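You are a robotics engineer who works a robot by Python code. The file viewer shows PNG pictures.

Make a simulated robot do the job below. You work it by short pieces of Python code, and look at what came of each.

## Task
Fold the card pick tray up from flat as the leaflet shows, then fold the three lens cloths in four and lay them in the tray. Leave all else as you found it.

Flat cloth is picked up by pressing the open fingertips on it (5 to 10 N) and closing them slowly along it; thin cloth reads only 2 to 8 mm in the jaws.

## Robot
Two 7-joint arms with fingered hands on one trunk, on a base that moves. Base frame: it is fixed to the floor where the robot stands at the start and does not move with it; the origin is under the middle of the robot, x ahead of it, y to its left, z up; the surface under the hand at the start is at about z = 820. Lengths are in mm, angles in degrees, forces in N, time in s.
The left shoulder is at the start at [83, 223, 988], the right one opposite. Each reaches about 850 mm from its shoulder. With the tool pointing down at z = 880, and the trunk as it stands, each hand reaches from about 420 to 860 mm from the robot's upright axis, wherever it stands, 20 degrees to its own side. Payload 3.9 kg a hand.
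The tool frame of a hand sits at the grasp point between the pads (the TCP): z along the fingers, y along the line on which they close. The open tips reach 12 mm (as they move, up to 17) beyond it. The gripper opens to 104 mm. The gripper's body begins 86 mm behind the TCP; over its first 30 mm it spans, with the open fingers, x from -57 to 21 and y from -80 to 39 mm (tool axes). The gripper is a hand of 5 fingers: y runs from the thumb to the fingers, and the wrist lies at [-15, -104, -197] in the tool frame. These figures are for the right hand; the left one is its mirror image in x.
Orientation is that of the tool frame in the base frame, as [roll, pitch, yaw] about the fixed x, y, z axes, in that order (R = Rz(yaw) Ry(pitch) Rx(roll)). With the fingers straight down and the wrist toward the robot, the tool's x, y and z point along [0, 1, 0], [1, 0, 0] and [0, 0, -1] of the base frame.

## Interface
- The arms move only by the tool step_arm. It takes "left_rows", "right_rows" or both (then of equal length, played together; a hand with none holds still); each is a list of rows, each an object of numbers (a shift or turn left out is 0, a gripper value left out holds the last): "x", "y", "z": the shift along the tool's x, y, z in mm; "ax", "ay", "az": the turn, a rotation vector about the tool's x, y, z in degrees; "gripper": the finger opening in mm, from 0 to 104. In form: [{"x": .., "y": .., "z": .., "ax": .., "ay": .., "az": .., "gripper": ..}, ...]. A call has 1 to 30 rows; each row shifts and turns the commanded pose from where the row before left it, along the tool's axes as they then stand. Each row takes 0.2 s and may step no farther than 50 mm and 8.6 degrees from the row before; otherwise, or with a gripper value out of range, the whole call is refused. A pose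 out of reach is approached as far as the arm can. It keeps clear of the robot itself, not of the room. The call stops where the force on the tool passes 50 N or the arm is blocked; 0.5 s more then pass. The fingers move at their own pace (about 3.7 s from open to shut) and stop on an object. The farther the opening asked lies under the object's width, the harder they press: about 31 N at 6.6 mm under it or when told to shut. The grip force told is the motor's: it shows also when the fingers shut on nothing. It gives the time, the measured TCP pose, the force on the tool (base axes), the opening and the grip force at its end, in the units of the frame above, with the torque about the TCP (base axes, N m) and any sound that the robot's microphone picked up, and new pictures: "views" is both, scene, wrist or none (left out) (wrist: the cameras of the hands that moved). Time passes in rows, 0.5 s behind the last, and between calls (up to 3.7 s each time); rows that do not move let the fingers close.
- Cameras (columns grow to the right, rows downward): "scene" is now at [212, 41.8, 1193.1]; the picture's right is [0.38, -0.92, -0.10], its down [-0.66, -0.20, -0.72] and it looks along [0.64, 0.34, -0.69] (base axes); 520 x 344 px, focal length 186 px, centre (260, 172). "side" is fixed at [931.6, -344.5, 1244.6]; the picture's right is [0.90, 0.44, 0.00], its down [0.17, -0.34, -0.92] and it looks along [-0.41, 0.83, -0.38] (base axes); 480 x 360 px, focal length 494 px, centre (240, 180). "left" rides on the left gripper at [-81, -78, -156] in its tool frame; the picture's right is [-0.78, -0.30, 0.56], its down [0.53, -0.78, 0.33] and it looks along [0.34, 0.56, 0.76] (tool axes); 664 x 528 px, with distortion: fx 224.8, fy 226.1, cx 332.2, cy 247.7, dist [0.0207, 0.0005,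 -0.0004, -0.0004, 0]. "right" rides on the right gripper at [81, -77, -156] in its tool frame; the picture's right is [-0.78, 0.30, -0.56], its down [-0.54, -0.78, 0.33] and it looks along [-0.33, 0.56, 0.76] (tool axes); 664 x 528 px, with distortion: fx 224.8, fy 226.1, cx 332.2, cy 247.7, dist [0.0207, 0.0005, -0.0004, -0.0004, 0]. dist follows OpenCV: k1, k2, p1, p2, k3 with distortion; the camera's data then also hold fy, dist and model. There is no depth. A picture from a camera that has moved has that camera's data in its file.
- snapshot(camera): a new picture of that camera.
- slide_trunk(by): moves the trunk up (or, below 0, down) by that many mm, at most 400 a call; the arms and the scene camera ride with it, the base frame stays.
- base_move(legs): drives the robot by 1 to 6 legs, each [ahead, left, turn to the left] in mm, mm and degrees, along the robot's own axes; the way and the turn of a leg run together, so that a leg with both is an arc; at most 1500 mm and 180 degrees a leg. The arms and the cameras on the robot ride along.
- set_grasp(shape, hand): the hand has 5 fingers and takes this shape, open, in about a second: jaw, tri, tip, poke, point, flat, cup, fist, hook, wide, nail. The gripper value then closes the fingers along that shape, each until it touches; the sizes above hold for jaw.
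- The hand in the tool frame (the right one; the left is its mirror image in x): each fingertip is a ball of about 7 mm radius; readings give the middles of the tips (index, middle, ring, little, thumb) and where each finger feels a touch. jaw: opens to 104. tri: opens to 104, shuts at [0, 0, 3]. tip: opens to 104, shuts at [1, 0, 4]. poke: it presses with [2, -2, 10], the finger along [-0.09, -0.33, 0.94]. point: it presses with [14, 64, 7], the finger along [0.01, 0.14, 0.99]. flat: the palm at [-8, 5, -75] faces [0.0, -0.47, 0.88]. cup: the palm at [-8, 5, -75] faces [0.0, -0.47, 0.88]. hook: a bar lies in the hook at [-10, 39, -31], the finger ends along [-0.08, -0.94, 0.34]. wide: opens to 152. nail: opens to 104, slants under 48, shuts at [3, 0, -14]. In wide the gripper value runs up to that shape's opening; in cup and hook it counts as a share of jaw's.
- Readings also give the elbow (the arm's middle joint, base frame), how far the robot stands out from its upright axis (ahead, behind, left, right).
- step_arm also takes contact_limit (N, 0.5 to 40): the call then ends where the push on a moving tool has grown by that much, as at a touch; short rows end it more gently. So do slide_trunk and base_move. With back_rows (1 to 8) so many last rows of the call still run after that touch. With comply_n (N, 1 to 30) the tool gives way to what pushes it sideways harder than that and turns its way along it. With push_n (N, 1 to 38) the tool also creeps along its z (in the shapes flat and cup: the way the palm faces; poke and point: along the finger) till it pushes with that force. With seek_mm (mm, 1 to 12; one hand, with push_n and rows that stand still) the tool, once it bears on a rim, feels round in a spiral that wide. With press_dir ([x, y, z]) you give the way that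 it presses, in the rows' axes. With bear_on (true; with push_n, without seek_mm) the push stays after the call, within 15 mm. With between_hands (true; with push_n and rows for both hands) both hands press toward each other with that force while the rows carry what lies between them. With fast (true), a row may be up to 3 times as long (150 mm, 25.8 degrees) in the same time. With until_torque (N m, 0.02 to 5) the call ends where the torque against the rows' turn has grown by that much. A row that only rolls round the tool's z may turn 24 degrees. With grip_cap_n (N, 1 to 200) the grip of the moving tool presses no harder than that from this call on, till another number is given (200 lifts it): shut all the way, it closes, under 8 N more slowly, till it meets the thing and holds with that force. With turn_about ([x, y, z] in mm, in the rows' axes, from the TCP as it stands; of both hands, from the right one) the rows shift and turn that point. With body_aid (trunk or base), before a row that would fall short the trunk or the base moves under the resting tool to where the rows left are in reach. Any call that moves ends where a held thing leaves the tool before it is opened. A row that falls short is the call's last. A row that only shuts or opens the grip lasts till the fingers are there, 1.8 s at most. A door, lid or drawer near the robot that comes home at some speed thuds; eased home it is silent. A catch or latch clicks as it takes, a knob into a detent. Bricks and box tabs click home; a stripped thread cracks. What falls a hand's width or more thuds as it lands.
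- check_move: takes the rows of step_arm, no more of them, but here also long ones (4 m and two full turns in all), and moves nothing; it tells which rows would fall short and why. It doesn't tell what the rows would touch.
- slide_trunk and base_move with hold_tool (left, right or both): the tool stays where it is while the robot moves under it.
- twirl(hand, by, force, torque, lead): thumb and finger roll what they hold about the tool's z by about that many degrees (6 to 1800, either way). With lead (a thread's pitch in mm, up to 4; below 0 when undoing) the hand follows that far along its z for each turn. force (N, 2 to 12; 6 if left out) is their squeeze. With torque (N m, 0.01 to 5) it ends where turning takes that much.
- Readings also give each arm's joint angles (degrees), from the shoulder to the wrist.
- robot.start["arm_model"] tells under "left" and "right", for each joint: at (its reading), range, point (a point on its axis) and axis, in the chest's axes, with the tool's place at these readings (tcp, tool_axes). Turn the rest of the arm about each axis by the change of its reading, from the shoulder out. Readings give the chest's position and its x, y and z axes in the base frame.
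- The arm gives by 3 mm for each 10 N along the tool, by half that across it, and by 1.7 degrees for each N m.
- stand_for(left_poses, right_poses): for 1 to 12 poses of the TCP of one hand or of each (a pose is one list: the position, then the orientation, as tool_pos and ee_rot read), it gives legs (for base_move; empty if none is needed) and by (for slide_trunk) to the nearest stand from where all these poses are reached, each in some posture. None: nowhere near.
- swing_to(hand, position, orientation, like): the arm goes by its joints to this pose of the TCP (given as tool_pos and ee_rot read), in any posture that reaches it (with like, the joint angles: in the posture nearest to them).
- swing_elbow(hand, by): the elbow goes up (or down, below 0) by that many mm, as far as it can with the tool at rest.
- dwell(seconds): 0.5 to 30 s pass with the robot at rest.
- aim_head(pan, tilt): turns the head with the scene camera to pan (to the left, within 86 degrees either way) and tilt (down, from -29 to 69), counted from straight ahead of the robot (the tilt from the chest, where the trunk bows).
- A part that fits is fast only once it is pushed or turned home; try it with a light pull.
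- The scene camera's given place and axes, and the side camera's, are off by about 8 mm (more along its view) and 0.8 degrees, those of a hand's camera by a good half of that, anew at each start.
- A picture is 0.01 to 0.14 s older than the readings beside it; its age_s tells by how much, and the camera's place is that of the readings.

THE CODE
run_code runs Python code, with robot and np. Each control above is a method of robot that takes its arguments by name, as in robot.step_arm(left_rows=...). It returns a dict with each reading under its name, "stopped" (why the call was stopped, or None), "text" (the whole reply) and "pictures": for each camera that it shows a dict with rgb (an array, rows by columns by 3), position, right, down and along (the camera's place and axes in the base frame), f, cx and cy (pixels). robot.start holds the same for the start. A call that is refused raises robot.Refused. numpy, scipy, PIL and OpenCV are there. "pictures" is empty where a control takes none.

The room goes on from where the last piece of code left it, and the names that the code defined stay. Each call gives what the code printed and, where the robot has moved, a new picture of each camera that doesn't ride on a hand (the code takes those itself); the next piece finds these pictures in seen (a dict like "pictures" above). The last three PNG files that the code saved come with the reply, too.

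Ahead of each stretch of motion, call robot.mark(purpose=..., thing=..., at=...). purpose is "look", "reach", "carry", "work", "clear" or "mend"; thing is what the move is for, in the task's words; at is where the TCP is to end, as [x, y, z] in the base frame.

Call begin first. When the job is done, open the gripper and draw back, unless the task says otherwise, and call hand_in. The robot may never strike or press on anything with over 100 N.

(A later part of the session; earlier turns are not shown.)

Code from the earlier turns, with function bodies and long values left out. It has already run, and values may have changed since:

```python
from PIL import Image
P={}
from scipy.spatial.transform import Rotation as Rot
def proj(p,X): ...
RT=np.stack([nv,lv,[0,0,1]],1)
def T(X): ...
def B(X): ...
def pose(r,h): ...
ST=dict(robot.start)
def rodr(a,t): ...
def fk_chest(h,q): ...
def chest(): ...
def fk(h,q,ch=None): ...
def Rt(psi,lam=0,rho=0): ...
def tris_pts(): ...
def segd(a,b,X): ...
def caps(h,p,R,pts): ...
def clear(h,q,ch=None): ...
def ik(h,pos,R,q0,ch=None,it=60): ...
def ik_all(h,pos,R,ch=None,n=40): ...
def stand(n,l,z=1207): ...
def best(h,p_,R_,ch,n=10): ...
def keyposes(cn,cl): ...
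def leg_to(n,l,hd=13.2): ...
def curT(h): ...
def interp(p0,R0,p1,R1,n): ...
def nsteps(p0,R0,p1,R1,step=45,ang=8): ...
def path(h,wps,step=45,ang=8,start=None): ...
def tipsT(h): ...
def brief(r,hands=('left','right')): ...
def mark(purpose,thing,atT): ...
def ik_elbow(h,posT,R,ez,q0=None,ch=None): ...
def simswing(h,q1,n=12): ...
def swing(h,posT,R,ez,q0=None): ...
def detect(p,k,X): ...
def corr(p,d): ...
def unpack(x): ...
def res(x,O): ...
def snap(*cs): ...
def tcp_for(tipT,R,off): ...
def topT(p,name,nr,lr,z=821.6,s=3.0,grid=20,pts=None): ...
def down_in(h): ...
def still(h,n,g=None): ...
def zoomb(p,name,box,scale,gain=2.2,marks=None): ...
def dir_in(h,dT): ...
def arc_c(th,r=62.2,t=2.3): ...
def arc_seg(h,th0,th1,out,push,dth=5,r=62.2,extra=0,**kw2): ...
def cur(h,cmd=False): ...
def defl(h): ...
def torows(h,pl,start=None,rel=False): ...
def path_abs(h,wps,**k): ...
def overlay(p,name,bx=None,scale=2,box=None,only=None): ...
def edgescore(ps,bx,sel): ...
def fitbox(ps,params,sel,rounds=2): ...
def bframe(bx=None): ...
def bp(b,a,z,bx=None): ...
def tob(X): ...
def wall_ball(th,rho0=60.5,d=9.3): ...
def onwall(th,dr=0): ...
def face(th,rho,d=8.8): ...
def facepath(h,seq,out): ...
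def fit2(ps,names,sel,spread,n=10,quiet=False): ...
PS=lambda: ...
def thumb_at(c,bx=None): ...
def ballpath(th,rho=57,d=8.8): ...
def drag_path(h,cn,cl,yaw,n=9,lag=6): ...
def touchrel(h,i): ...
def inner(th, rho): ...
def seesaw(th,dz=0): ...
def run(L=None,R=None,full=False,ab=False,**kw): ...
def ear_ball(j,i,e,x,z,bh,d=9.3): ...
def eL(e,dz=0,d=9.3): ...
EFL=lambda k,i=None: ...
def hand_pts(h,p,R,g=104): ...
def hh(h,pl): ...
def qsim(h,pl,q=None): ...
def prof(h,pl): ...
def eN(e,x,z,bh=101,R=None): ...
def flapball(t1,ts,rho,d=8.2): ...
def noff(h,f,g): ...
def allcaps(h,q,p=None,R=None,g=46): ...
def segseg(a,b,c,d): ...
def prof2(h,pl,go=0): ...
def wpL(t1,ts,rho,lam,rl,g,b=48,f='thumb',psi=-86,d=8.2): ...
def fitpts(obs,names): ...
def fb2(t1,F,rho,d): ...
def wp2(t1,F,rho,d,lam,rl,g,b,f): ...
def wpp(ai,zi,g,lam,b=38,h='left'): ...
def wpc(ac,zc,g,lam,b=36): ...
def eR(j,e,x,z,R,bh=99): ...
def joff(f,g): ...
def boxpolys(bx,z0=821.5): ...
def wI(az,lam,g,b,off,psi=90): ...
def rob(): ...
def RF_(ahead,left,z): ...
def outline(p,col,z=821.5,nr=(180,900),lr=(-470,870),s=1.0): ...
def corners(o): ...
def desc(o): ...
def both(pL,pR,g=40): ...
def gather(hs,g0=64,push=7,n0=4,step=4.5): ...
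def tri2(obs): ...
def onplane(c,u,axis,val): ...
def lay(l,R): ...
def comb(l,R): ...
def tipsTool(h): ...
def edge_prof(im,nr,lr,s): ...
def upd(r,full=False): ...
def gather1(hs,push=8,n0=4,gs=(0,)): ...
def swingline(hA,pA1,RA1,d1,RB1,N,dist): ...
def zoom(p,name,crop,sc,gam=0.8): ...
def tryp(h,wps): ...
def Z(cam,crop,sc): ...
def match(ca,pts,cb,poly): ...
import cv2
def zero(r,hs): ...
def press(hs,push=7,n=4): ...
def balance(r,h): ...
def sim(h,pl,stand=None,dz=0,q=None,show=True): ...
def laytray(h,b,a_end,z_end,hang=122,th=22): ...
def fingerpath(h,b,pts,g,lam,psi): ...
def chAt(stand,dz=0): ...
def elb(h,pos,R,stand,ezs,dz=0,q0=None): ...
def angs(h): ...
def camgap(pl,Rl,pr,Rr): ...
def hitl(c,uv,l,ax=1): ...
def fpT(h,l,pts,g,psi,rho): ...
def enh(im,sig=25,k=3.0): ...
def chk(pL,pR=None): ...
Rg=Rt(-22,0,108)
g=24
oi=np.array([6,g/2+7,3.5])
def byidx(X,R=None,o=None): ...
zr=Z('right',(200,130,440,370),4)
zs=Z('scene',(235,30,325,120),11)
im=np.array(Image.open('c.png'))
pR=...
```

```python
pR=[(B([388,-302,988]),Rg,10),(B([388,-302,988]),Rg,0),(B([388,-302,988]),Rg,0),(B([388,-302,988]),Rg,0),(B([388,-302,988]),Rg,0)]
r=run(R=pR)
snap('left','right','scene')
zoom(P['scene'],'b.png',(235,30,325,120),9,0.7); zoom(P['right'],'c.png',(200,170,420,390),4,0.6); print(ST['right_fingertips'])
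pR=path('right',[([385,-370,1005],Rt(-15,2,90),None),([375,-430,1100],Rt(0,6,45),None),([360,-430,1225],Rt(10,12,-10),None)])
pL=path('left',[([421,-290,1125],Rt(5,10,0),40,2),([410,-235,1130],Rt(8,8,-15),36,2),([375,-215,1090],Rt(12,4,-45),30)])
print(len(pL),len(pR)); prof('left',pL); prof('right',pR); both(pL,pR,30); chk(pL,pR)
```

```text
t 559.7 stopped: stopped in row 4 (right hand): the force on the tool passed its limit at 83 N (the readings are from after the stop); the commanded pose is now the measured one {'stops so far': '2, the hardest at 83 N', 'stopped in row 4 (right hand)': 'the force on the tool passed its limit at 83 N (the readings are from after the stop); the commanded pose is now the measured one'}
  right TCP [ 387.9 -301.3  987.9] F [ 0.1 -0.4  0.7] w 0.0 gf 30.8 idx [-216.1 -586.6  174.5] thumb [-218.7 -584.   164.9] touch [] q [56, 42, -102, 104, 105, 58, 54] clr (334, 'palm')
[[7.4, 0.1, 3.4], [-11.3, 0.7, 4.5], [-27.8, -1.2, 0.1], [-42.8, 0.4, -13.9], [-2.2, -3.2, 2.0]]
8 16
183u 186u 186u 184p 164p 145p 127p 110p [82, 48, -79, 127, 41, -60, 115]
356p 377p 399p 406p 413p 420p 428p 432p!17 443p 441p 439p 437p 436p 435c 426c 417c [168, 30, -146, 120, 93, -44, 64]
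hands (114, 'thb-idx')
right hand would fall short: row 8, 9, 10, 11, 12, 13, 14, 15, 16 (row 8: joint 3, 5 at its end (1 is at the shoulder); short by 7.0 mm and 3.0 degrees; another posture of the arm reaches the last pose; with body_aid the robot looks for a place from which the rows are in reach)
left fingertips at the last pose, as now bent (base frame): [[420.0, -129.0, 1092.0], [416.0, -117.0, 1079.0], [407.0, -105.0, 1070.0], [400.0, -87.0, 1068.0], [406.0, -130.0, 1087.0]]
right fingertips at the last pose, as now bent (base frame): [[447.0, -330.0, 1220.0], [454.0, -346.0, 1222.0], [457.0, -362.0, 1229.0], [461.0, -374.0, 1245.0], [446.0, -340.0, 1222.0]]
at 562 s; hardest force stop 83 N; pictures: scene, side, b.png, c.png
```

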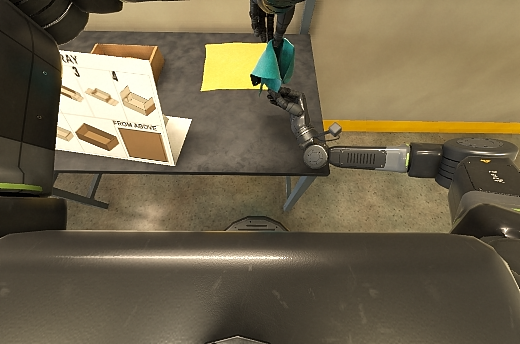

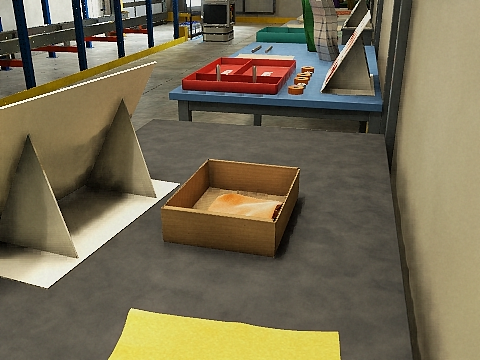

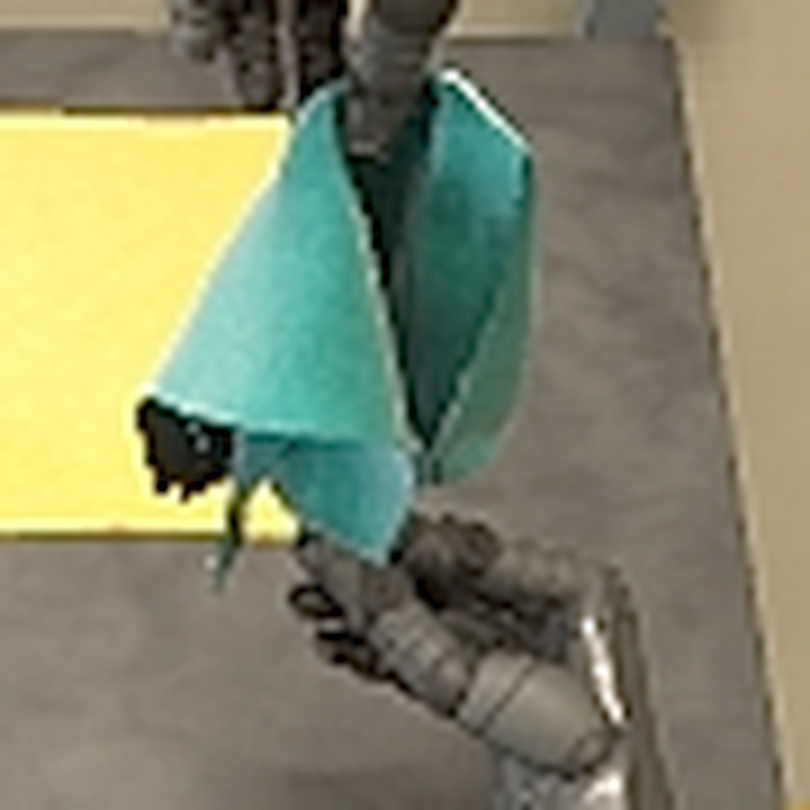

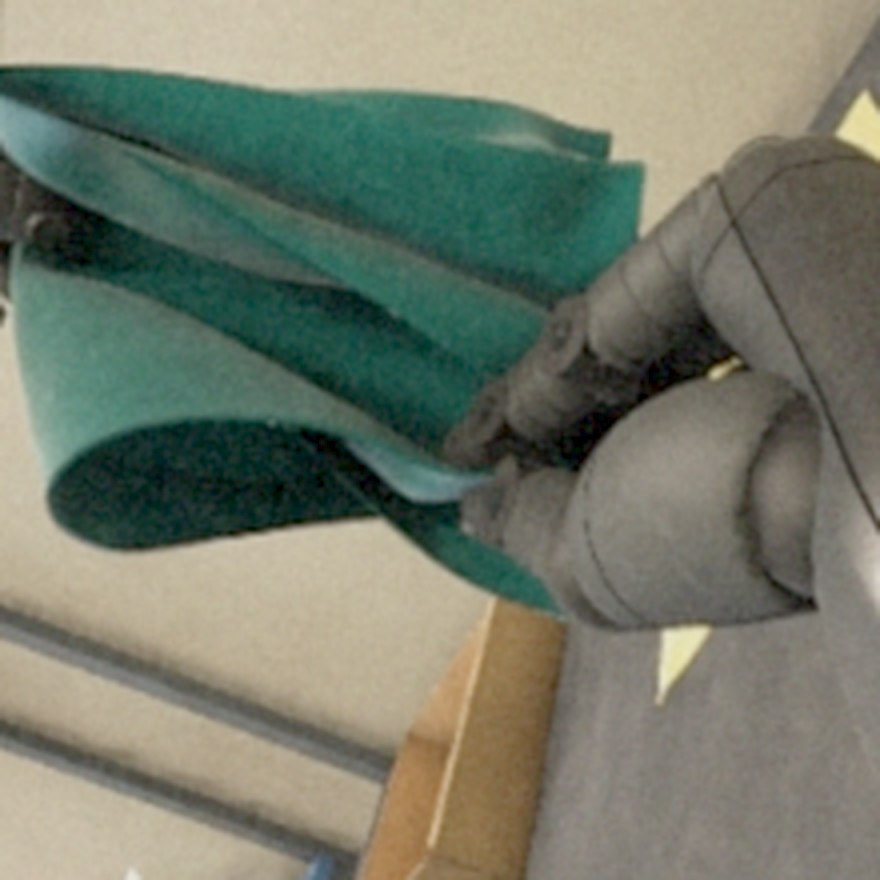

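```python
def jpath(h,XT,R,seed,N,g=None,q0=None,bend=None):
    q0=np.array(ST[h+'_joint angles'] if q0 is None else q0,float); off=cur(h)[0]-fk(h,ST[h+'_joint angles'])[0]
    q1,e=ik(h,B(XT)-off,R,np.array(seed,float)); q1,e=ik(h,B(XT)-off,R,q1); out=[]
    for k in range(1,N+1):
        t=k/N; p,Rk=fk(h,q0+(q1-q0)*t)[:2]; p=p+off
        if bend is not None: p=p+B(np.array(bend,float))*np.sin(np.pi*t)
        out.append((p,Rk,g))
    out[-1]=(B(XT),R,g); print('q1',np.round(q1).astype(int).tolist(),round(e,1)); return out
pR=jpath('right',[360,-430,1225],Rt(10,14,-5),[110,50,-100,110,70,-70,80],20)
print(np.round([T(p[0]) for p in pR]).astype(int).tolist()); prof('right',pR); both(pL,pR,30); chk(pL,pR)
```

```text
q1 [127, 53, -93, 121, 75, -78, 61] 0.0
[[389, -283, 1007], [388, -267, 1024], [384, -253, 1040], [380, -242, 1053], [374, -233, 1064], [369, -228, 1073], [364, -225, 1080], [359, -225, 1087], [356, -229, 1092], [354, -235, 1097], [353, -244, 1102], [354, -257, 1108], [356, -272, 1116], [358, -289, 1124], [361, -309, 1135], [363, -330, 1149], [365, -354, 1164], [366, -378, 1182], [364, -404, 1203], [360, -430, 1225]]
313p 294p 277p 264p 254p 246p 242p 241p 243p 248p 256p 267p 280p 296p 315p 336p 359p 384p 411p 431c [144, 50, -114, 121, 80, -67, 64]
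hands (5, 'idx-idx')
ok
at 566 s; pictures: scene, side
```

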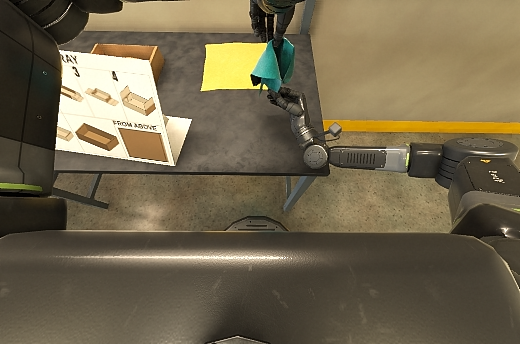

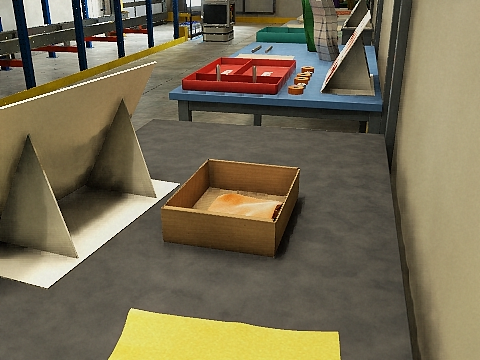

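```python
for bend in[(10,-130,-25),(20,-150,-10)]:
  for Rr in(Rt(10,14,-5),Rt(10,20,10)):
    pR=jpath('right',[370,-425,1225],Rr,[110,50,-100,110,70,-70,80],18,bend=bend)
    print(np.round([T(p[0]) for p in pR[::2]]).astype(int).tolist()); prof('right',pR); both(pL,pR,30); chk(pL,pR)
```

```text
q1 [126, 51, -94, 119, 74, -78, 61] 0.0
[[391, -304, 1004], [388, -313, 1030], [380, -328, 1047], [372, -345, 1059], [368, -363, 1069], [370, -379, 1083], [374, -394, 1107], [378, -407, 1144], [376, -419, 1195]]
333p 335p 338p 343p 349p 356p 362p 368p 374p 379p 383p 388p 388p!20 385p!56 382p!95 378p!140 363p!180 349p!188 [169, 23, -146, 113, -24, 21, 171]
hands (92, 'thb-idx')
right hand would fall short: row 13, 14, 15, 16, 17, 18 (row 13: joint 3, 7 at its end (1 is at the shoulder); short by 6.0 mm and 3.0 degrees; another posture of the arm reaches the last pose; with body_aid the robot looks for a place from which the rows are in reach)
left fingertips at the last pose, as now bent (base frame): [[420.0, -129.0, 1092.0], [416.0, -117.0, 1079.0], [407.0, -105.0, 1070.0], [400.0, -87.0, 1068.0], [406.0, -130.0, 1087.0]]
right fingertips at the last pose, as now bent (base frame): [[456.0, -322.0, 1221.0], [463.0, -339.0, 1221.0], [467.0, -355.0, 1227.0], [471.0, -369.0, 1241.0], [455.0, -332.0, 1222.0]]
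q1 [121, 62, -91, 123, 74, -63, 62] 0.0
[[392, -310, 1005], [393, -330, 1034], [388, -352, 1057], [382, -372, 1074], [377, -389, 1090], [375, -401, 1107], [376, -409, 1130], [377, -415, 1161], [374, -421, 1202]]
339p 346p 354p 364p 373p 382p 391p 399p 405p 411p 415p 419p 422p 423p!19 423p!51 425p!87 428p!130 422p!159 [169, 40, -146, 115, -27, 16, 171]
hands (94, 'thb-idx')
right hand would fall short: row 14, 15, 16, 17, 18 (row 14: joint 3, 7 at its end (1 is at the shoulder); short by 7.0 mm and 3.0 degrees; another posture of the arm reaches the last pose; with body_aid the robot looks for a place from which the rows are in reach)
left fingertips at the last pose, as now bent (base frame): [[420.0, -129.0, 1092.0], [416.0, -117.0, 1079.0], [407.0, -105.0, 1070.0], [400.0, -87.0, 1068.0], [406.0, -130.0, 1087.0]]
right fingertips at the last pose, as now bent (base frame): [[456.0, -322.0, 1223.0], [464.0, -337.0, 1219.0], [469.0, -354.0, 1220.0], [474.0, -371.0, 1230.0], [455.0, -332.0, 1221.0]]
q1 [126, 51, -94, 119, 74, -78, 61] 0.0
[[392, -307, 1007], [393, -323, 1038], [388, -343, 1059], [382, -364, 1073], [378, -383, 1084], [379, -398, 1097], [382, -409, 1119], [383, -417, 1152], [377, -422, 1198]]
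336p 341p 347p 355p 364p 373p 381p 388p 395p 400p 404p 408p 407p!16 403p!49 398p!87 391p!132 372p!177 349p!188 [169, 23, -146, 113, -24, 21, 171]
hands (90, 'thb-idx')
right hand would fall short: row 13, 14, 15, 16, 17, 18 (row 13: joint 3, 7 at its end (1 is at the shoulder); short by 3.0 mm and 2.0 degrees; another posture of the arm reaches the last pose; with body_aid the robot looks for a place from which the rows are in reach)
left fingertips at the last pose, as now bent (base frame): [[420.0, -129.0, 1092.0], [416.0, -117.0, 1079.0], [407.0, -105.0, 1070.0], [400.0, -87.0, 1068.0], [406.0, -130.0, 1087.0]]
right fingertips at the last pose, as now bent (base frame): [[456.0, -322.0, 1221.0], [463.0, -339.0, 1221.0], [467.0, -355.0, 1227.0], [471.0, -369.0, 1241.0], [455.0, -332.0, 1222.0]]
q1 [121, 62, -91, 123, 74, -63, 62] 0.0
[[394, -313, 1008], [398, -340, 1042], [396, -367, 1069], [391, -391, 1089], [387, -409, 1105], [385, -420, 1121], [384, -425, 1141], [382, -425, 1169], [376, -425, 1204]]
342p 352p 363p 376p 388p 400p 410p 419p 427p 432p 436p 438p 440p 439p!15 437p!47 435p!83 433p!126 422p!159 [169, 40, -146, 115, -27, 16, 171]
hands (93, 'thb-idx')
right hand would fall short: row 14, 15, 16, 17, 18 (row 14: joint 3, 7 at its end (1 is at the shoulder); short by 4.0 mm and 2.0 degrees; another posture of the arm reaches the last pose; with body_aid the robot looks for a place from which the rows are in reach)
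left fingertips at the last pose, as now bent (base frame): [[420.0, -129.0, 1092.0], [416.0, -117.0, 1079.0], [407.0, -105.0, 1070.0], [400.0, -87.0, 1068.0], [406.0, -130.0, 1087.0]]
right fingertips at the last pose, as now bent (base frame): [[456.0, -321.0, 1223.0], [464.0, -337.0, 1219.0], [469.0, -354.0, 1220.0], [474.0, -370.0, 1230.0], [455.0, -332.0, 1221.0]]
at 574 s; pictures: scene, side
```

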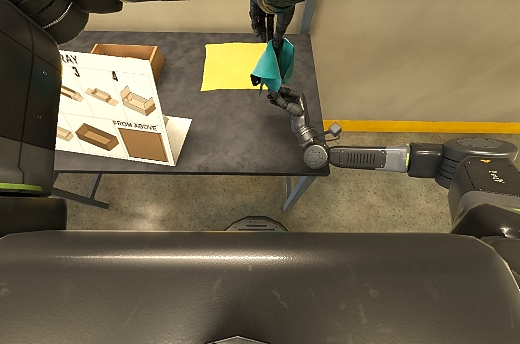

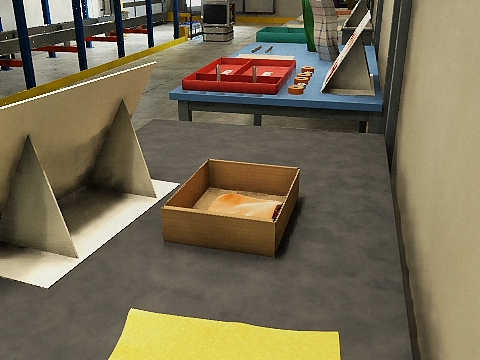

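```python
def jline(h,wpsT,R,seed,N,g=None,q0=None):
    "wrist joints go straight to the goal's; the TCP follows the polyline"
    q0=np.array(ST[h+'_joint angles'] if q0 is None else q0,float); off=cur(h)[0]-fk(h,ST[h+'_joint angles'])[0]
    q1,e=ik(h,B(wpsT[-1])-off,R,np.array(seed,float)); q1,e=ik(h,B(wpsT[-1])-off,R,q1)
    Pp=np.array([fk(h,q0)[0]+off]+[B(w) for w in wpsT]); s=np.r_[0,np.cumsum(np.linalg.norm(np.diff(Pp,axis=0),axis=1))]; s/=s[-1]; out=[]
    for k in range(1,N+1):
        t=k/N; X=np.array([np.interp(t,s,Pp[:,i]) for i in range(3)]); q=q0+(q1-q0)*t
        for it in range(30):
            p,Rk,pts,axs=fk(h,q); er=X-off-p
            if np.linalg.norm(er)<0.2: break
            J=np.cross(axs,p-pts).T[:,:4]; q[:4]+=np.degrees(J.T@np.linalg.solve(J@J.T+100*np.eye(3),er))
        out.append((X,fk(h,q)[1],g))
    out[-1]=(B(wpsT[-1]),R,g); st=[cur(h)[1]]+[o[1] for o in out]
    print('q1',np.round(q1).astype(int).tolist(),round(e,1),'max turn',round(max(np.degrees(np.linalg.norm(Rot.from_matrix(a@b.T).as_rotvec())) for a,b in zip(st,st[1:])),1)); return out
pR=jline('right',[[388,-360,1020],[378,-415,1110],[370,-425,1225]],Rt(10,14,-5),[110,50,-100,110,70,-70,80],20)
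prof('right',pR); both(pL,pR,30); chk(pL,pR)
```

```text
q1 [126, 51, -94, 119, 74, -78, 61] 0.0 max turn 6.6
346p 357p 369p 380p 389p 394p 400p 405p 411p 417p 424p 430p 430p 430p 431p 432p 432p 433p 434p 424c [132, 51, -101, 119, 76, -74, 62]
hands (110, 'thb-idx')
ok
at 577 s; pictures: scene, side
```

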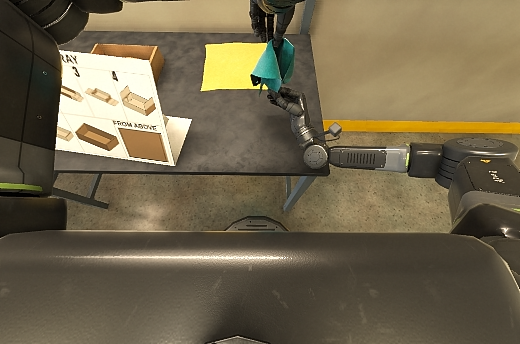

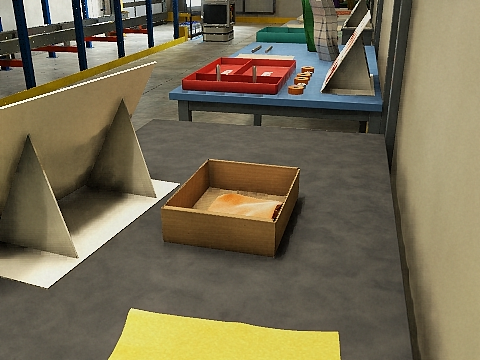

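```python
pL=path('left',[([414,-255,1085],Rt(5,10,-4),None,2),([410,-232,1045],Rt(6,10,-10),None,2),([410,-234,1042],Rt(6,10,-14),36,3),([400,-222,1055],Rt(9,7,-28),36,3),([365,-235,1040],Rt(12,4,-50),30,5)])
print(len(pL)); prof('left',pL); both(pL,pR,30)
print([round(float(np.linalg.norm(a[0]-b[0]))) for a,b in zip(pL,pR)])
if chk(pL,pR):
    mark('mend','teal lens cloth: let it hang open from a corner',[370,-425,1225])
    r=run(L=pL,R=pR,grip_cap_n=12)
    snap('left','right','scene')
    Image.fromarray(np.hstack([P['left']['rgb'],P['right']['rgb']])).save('a.png')
    zoom(P['scene'],'b.png',(220,0,400,180),5,0.7); print(ST['right_fingertips'])
```

```text
15
174u 171f 158f 146f 144f 142f 141f 140f 135p 125w 120w 117w 114w 112w 112w [74, 47, -83, 128, 24, -55, 125]
hands (95, 'thb-thb')
[113, 113, 114, 125, 133, 139, 146, 158, 170, 182, 189, 198, 202, 209, 216]
ok
t 582.4 stopped: None {'stops so far': '2, the hardest at 83 N'}
  left TCP [ 365.8 -234.7 1040. ] F [0.7 1.6 0.1] w 31.7 gf 0.1 idx [-218.8 -523.6  222.7] thumb [-263.  -529.6  215.3] touch [] q [74, 47, -83, 128, 25, -55, 124] clr (112, 'wrist')
  right TCP [ 369.6 -424.5 1225.3] F [ 0.1  0.3 -0.3] w 0.0 gf 11.6 idx [-226.7 -703.6  399.2] thumb [-231.7 -714.2  401.3] touch [] q [124, 52, -92, 120, 73, -79, 60] clr (425, 'cam')
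[[7.4, 3.2, 4.9], [-11.7, 1.8, 4.8], [-27.8, -1.2, 0.1], [-42.8, 0.4, -13.9], [-2.2, -3.2, 2.0]]
at 582 s; pictures: scene, side, a.png, b.png
```

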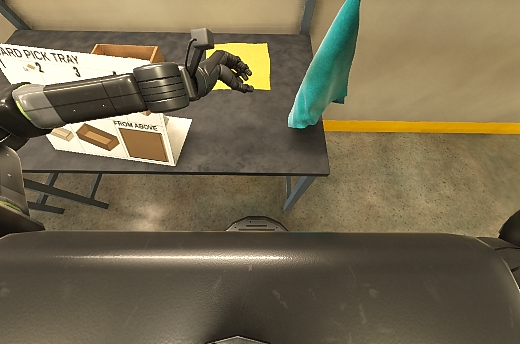

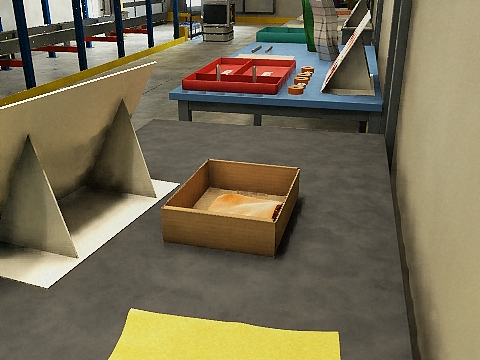

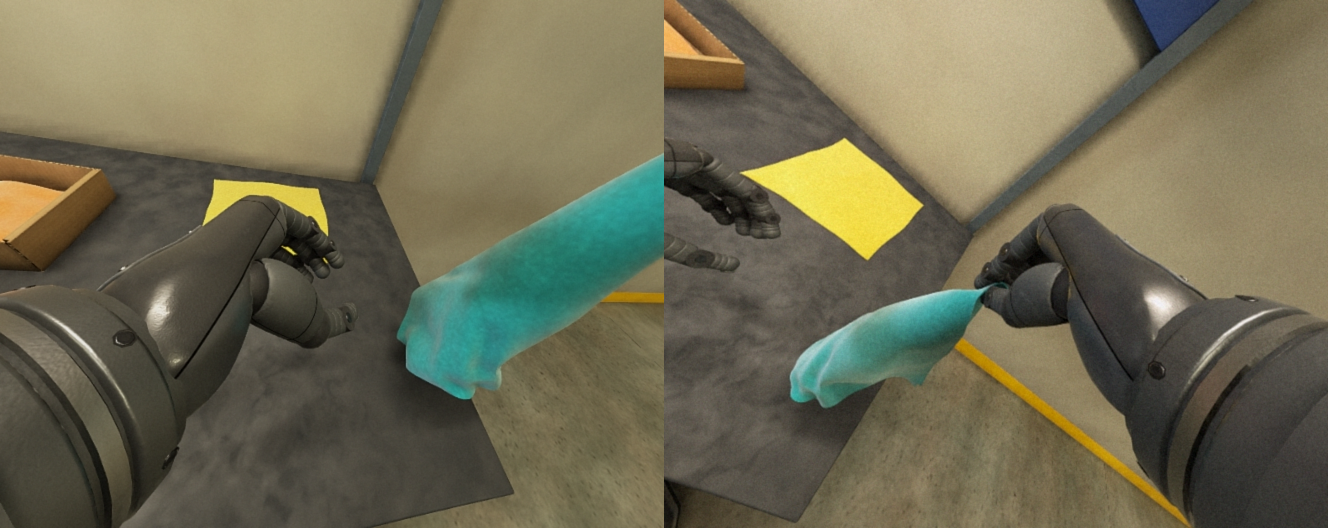

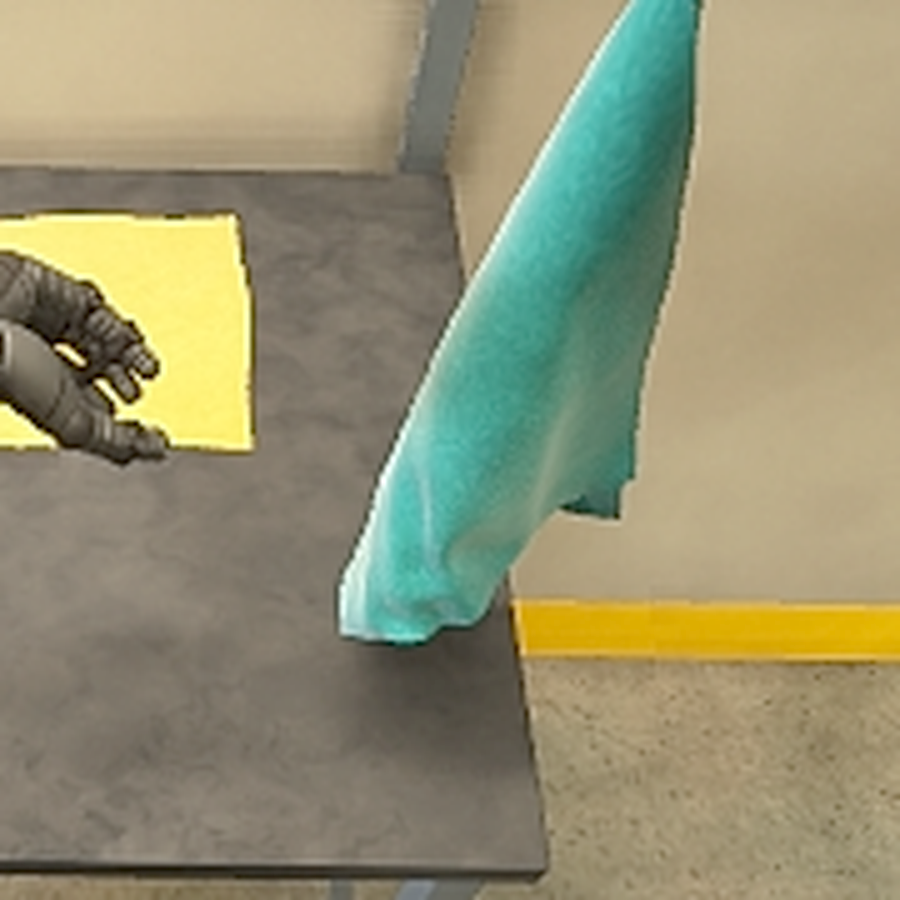

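```python
zoom(P['left'],'a.png',(380,230,560,410),5.5,0.8); zoom(P['right'],'b.png',(110,260,350,420),4.5,0.8)
zs=Z('scene',(220,0,400,180),5)
print(tri2([zs(345,635),('left',(408,367))]),tri2([zs(635,478),('right',(256,385))]),tri2([zs(618,518),('right',(256,385))]))
for ps in(80,100,120):
    print(ps,tryp('right',[([370,-420,1235],Rt(ps,12,-5),None)]))
```

```text
(array([ 333.4, -358.5,  894.8]), [6.2, 6.2]) (array([ 352.1, -497.8, 1006.4]), [0.1, 0.1]) (array([ 367.3, -514.2,  959.7]), [2.5, 2.5])
80 ('every row is in reach', [108, 53, -78, 91, 127, -73, -37], [127.0, -730.0, 1274.0], 433)
100 ('every row is in reach', [105, 46, -75, 78, 136, -87, -57], [158.0, -701.0, 1271.0], 430)
120 ('every row is in reach', [104, 37, -74, 63, 140, -104, -74], [190.0, -659.0, 1275.0], 427)
at 586 s; pictures: scene, side, a.png, b.png
```

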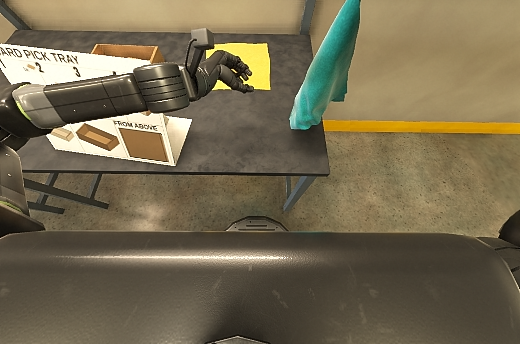

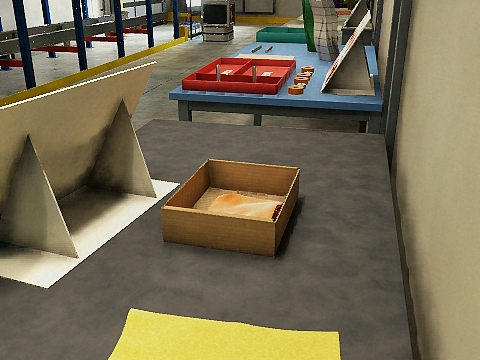

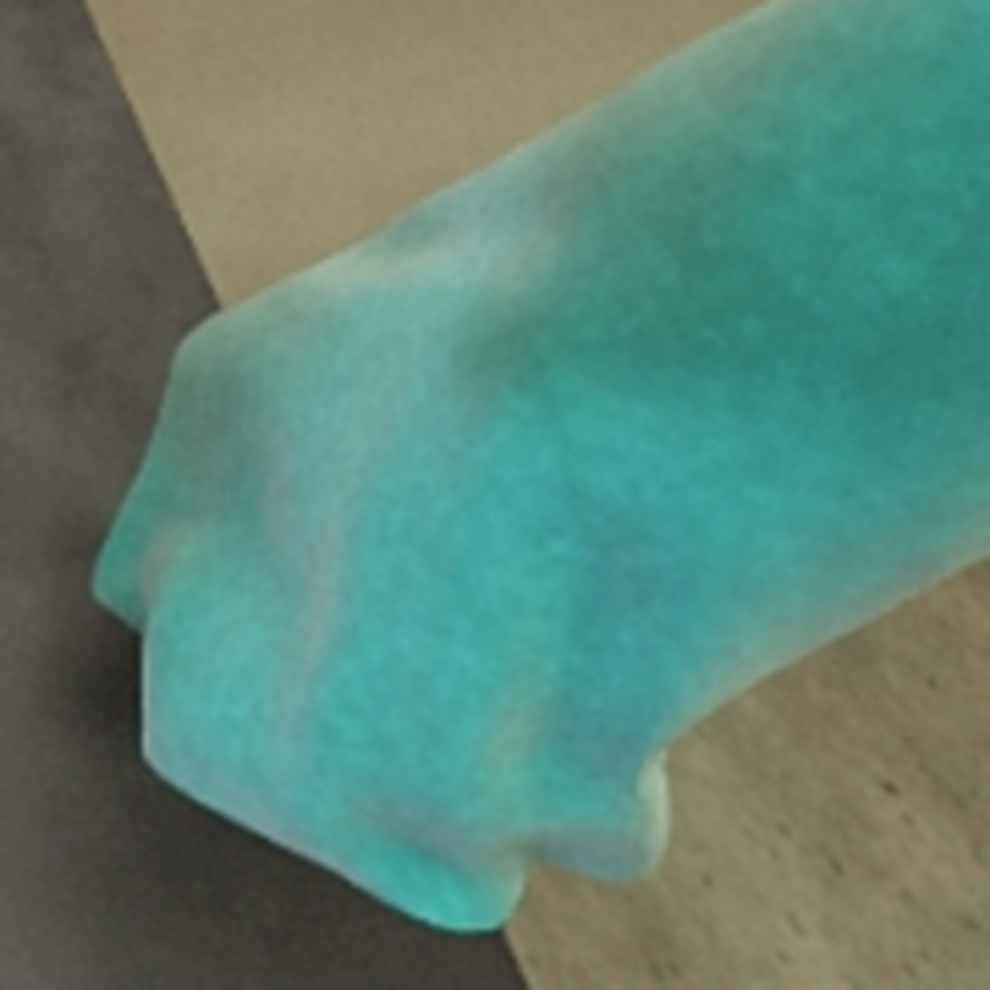

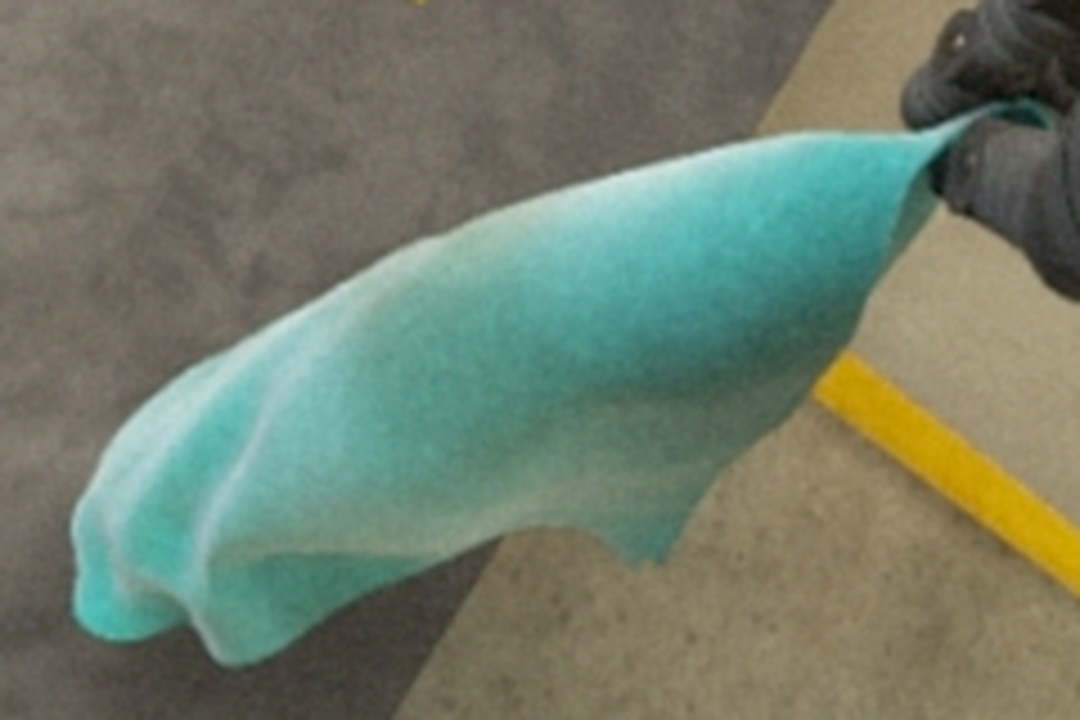

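```python
best=None
for ps,X in((-70,[460,-370,1230]),(-90,[460,-370,1230]),(-90,[480,-400,1230])):
    pl=path('right',[(X,Rt(ps,12,-5),None)]); print(ps,len(pl)); prof('right',pl); both([(cur('left')[0],cur('left')[1],0)],pl,30); chk(None,pl)
```

```text
-70 11
406c 388c 372c 358c 347c 339c 335c 334c 338c 345c 342w [127, -3, -121, 54, 93, -113, 106]
hands (129, 'cam-cam')
ok
-90 13
406c 388c 372c 359c 348c 340c 337c 337c 342c 348w 344w 342w 342w!18 [126, -15, -146, 33, 117, -114, 108]
hands (128, 'cam-cam')
right hand would fall short: row 13 (row 13: joint 3, 6 at its end (1 is at the shoulder); short by 5.0 mm and 4.0 degrees; the last pose is in reach with the trunk moved by 50.0 mm; with body_aid the robot looks for a place from which the rows are in reach)
right fingertips at the last pose, as now bent (base frame): [[540.0, -258.0, 1225.0], [521.0, -261.0, 1226.0], [505.0, -261.0, 1232.0], [491.0, -263.0, 1246.0], [529.0, -253.0, 1227.0]]
-90 13
407c 390c 376c 365c 355c 349c 348c 351c 357c 364w 362w 364w 366w!15 [122, -14, -146, 27, 111, -114, 102]
hands (133, 'cam-cam')
right hand would fall short: row 13 (row 13: joint 3, 6 at its end (1 is at the shoulder); short by 4.0 mm and 3.0 degrees; the last pose is in reach with the trunk moved by 50.0 mm; with body_aid the robot looks for a place from which the rows are in reach)
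right fingertips at the last pose, as now bent (base frame): [[566.0, -282.0, 1225.0], [547.0, -286.0, 1226.0], [531.0, -285.0, 1232.0], [518.0, -287.0, 1246.0], [556.0, -277.0, 1227.0]]
at 588 s; pictures: scene, side
```

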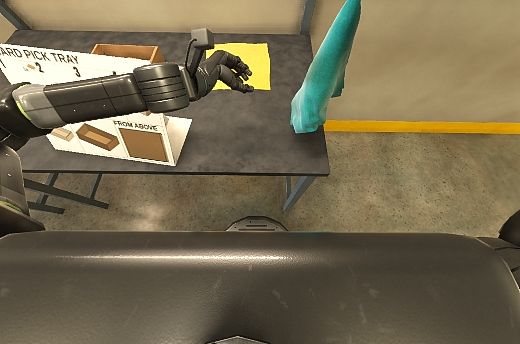

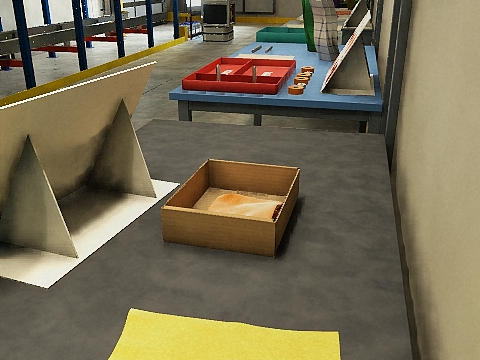

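```python
snap('left','right','scene')
zoom(P['left'],'a.png',(380,200,620,440),4,0.8); zoom(P['right'],'b.png',(110,260,350,440),4.5,0.8); zoom(P['scene'],'c.png',(260,0,400,150),6,0.7)
for ps,lam,X in((-70,35,[460,-370,1220]),(-90,40,[460,-370,1220]),(-100,45,[480,-400,1220])):
    pl=path('right',[(X,Rt(ps,lam,-5),None)]); print(ps,len(pl)); prof('right',pl); both([(cur('left')[0],cur('left')[1],0)],pl,30)
```

```text
-70 11
401c 377c 354c 332c 310c 292c 279c 270c 266c 262w 248w [128, -12, -135, 59, 88, -114, 112]
hands (76, 'cam-wrist')
-90 13
400c 375c 352c 328c 306c 288c 274c 266c 263c 257w 244w 237w!28 236w!60 [119, -22, -146, 36, 95, -114, 107]
hands (71, 'cam-fore')
-100 15
402c 379c 357c 335c 314c 296c 282c 274c 270c 272w 258w 250w!8 246w!40 276f!63 272f!76 [100, -22, -146, 3, 66, -114, 86]
hands (65, 'cam-fore')
at 588 s; pictures: a.png, b.png, c.png
```

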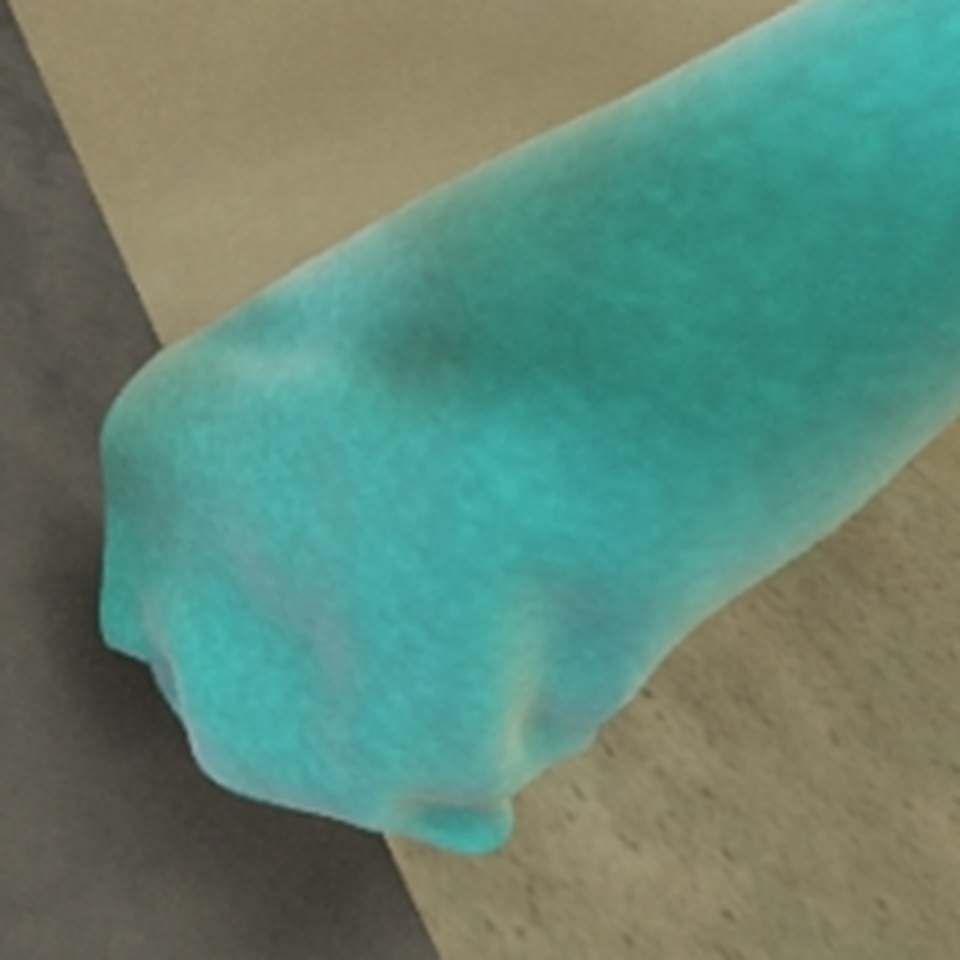

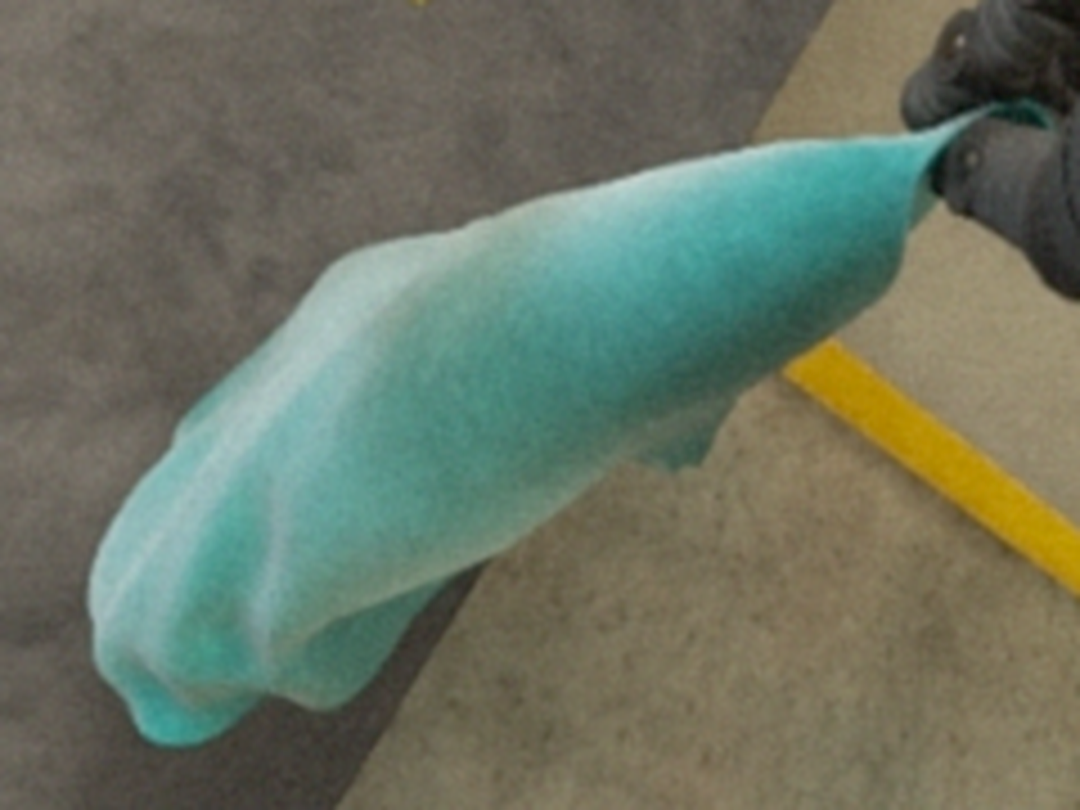

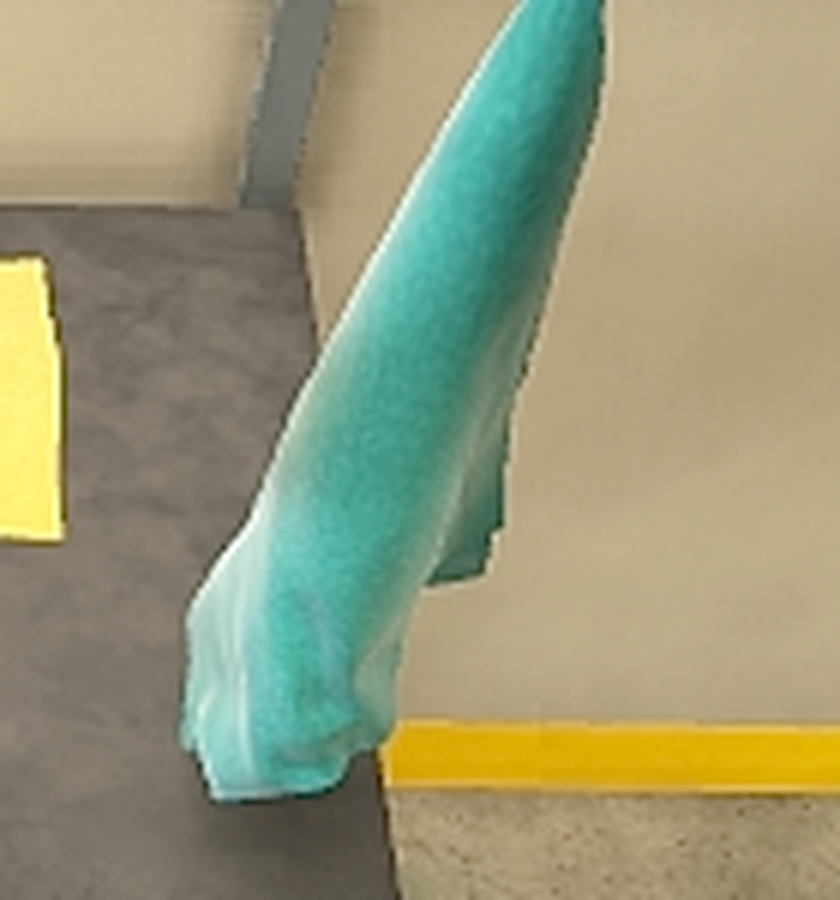

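```python
pR=path('right',[([455,-375,1230],Rt(-70,12,-5),None,14)])
mark('mend','teal lens cloth: turn its corners toward the left hand',[455,-375,1230])
r=run(R=pR)
snap('left','right','scene')
Image.fromarray(np.hstack([P['left']['rgb'],P['right']['rgb']])).save('a.png')
zoom(P['scene'],'b.png',(240,0,370,130),7,0.7)
```

```text
t 591.9 stopped: None {'stops so far': '2, the hardest at 83 N'}
  right TCP [ 455.5 -375.2 1228.9] F [-0.5  0.5 -0.4] w 0.0 gf 11.6 idx [-137.7 -659.8  403.6] thumb [-148.1 -656.2  403.3] touch [] q [127, -1, -119, 57, 91, -114, 107] clr (344, 'wrist')
at 592 s; pictures: scene, side, a.png, b.png
```

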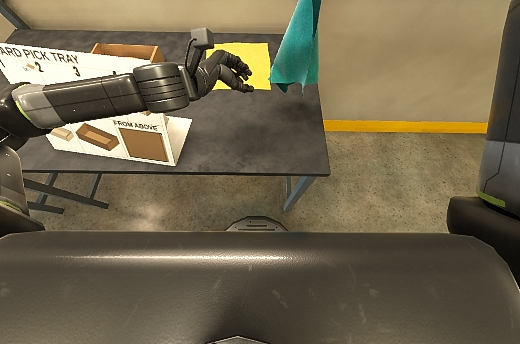

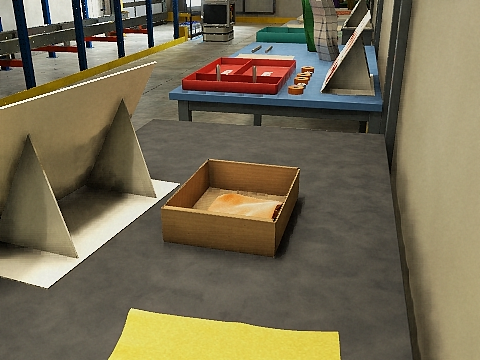

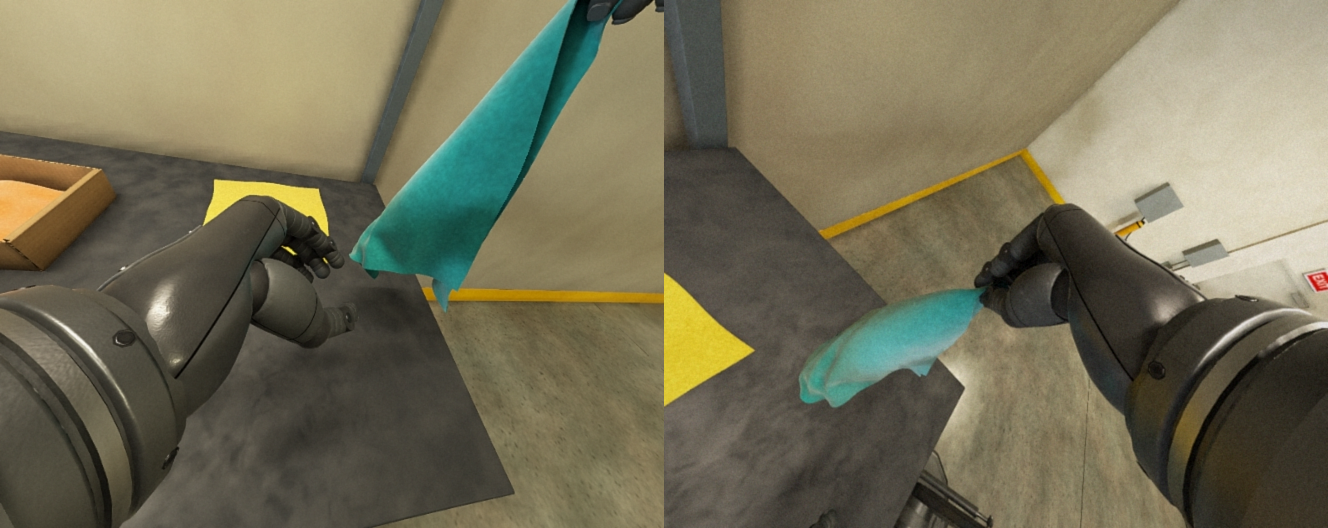

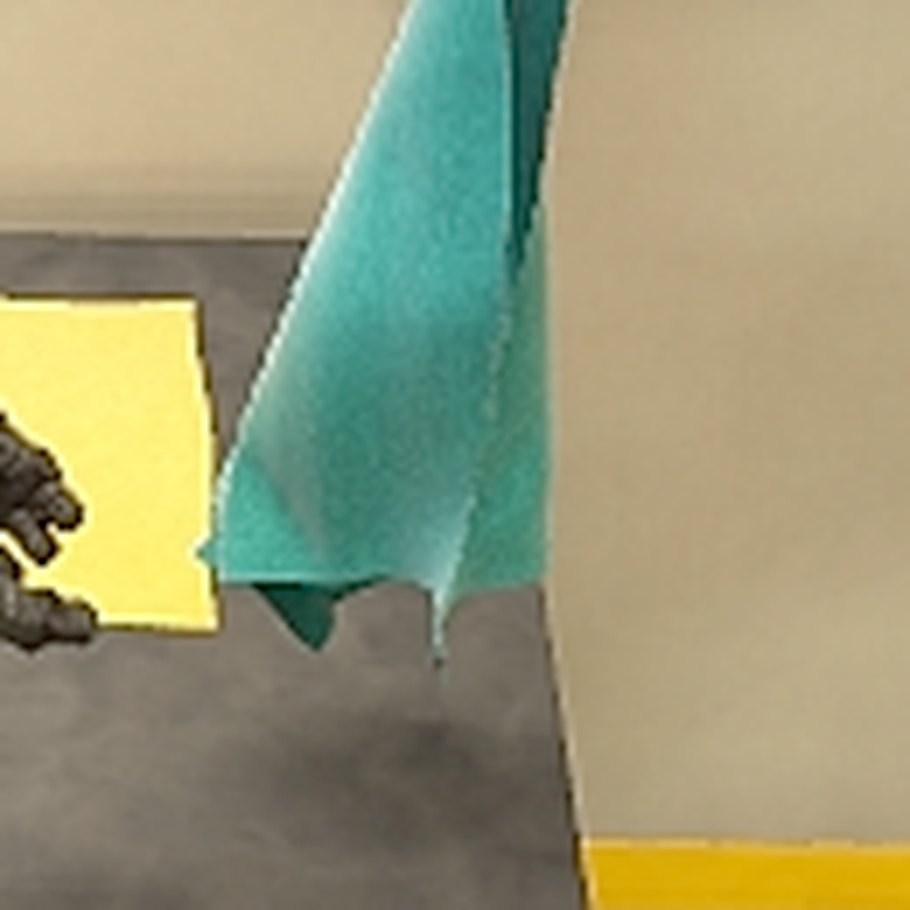

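```python
zoom(P['left'],'a.png',(335,180,515,330),6,0.7); zoom(P['right'],'b.png',(120,290,300,420),6,0.7); zoom(P['left'],'c.png',(420,0,664,230),4.5,0.7)
zs=Z('scene',(240,0,370,130),7)
print(tri2([zs(440,685),('left',(445,313))]),tri2([('right',(257,378)),('left',(445,313))]))
print(tri2([zs(320,650),('left',(375,278))]),tri2([zs(200,552),('left',(350,257))]))
```

```text
(array([ 370.9, -382.7,  978. ]), [1.0, 1.0]) (array([ 371.5, -384.5,  978.3]), [0.7, 0.7])
(array([ 474.4, -350.7,  897.2]), [2.6, 2.6]) (array([ 462.2, -285.1,  963.8]), [1.6, 1.6])
at 592 s; pictures: a.png, b.png, c.png
```

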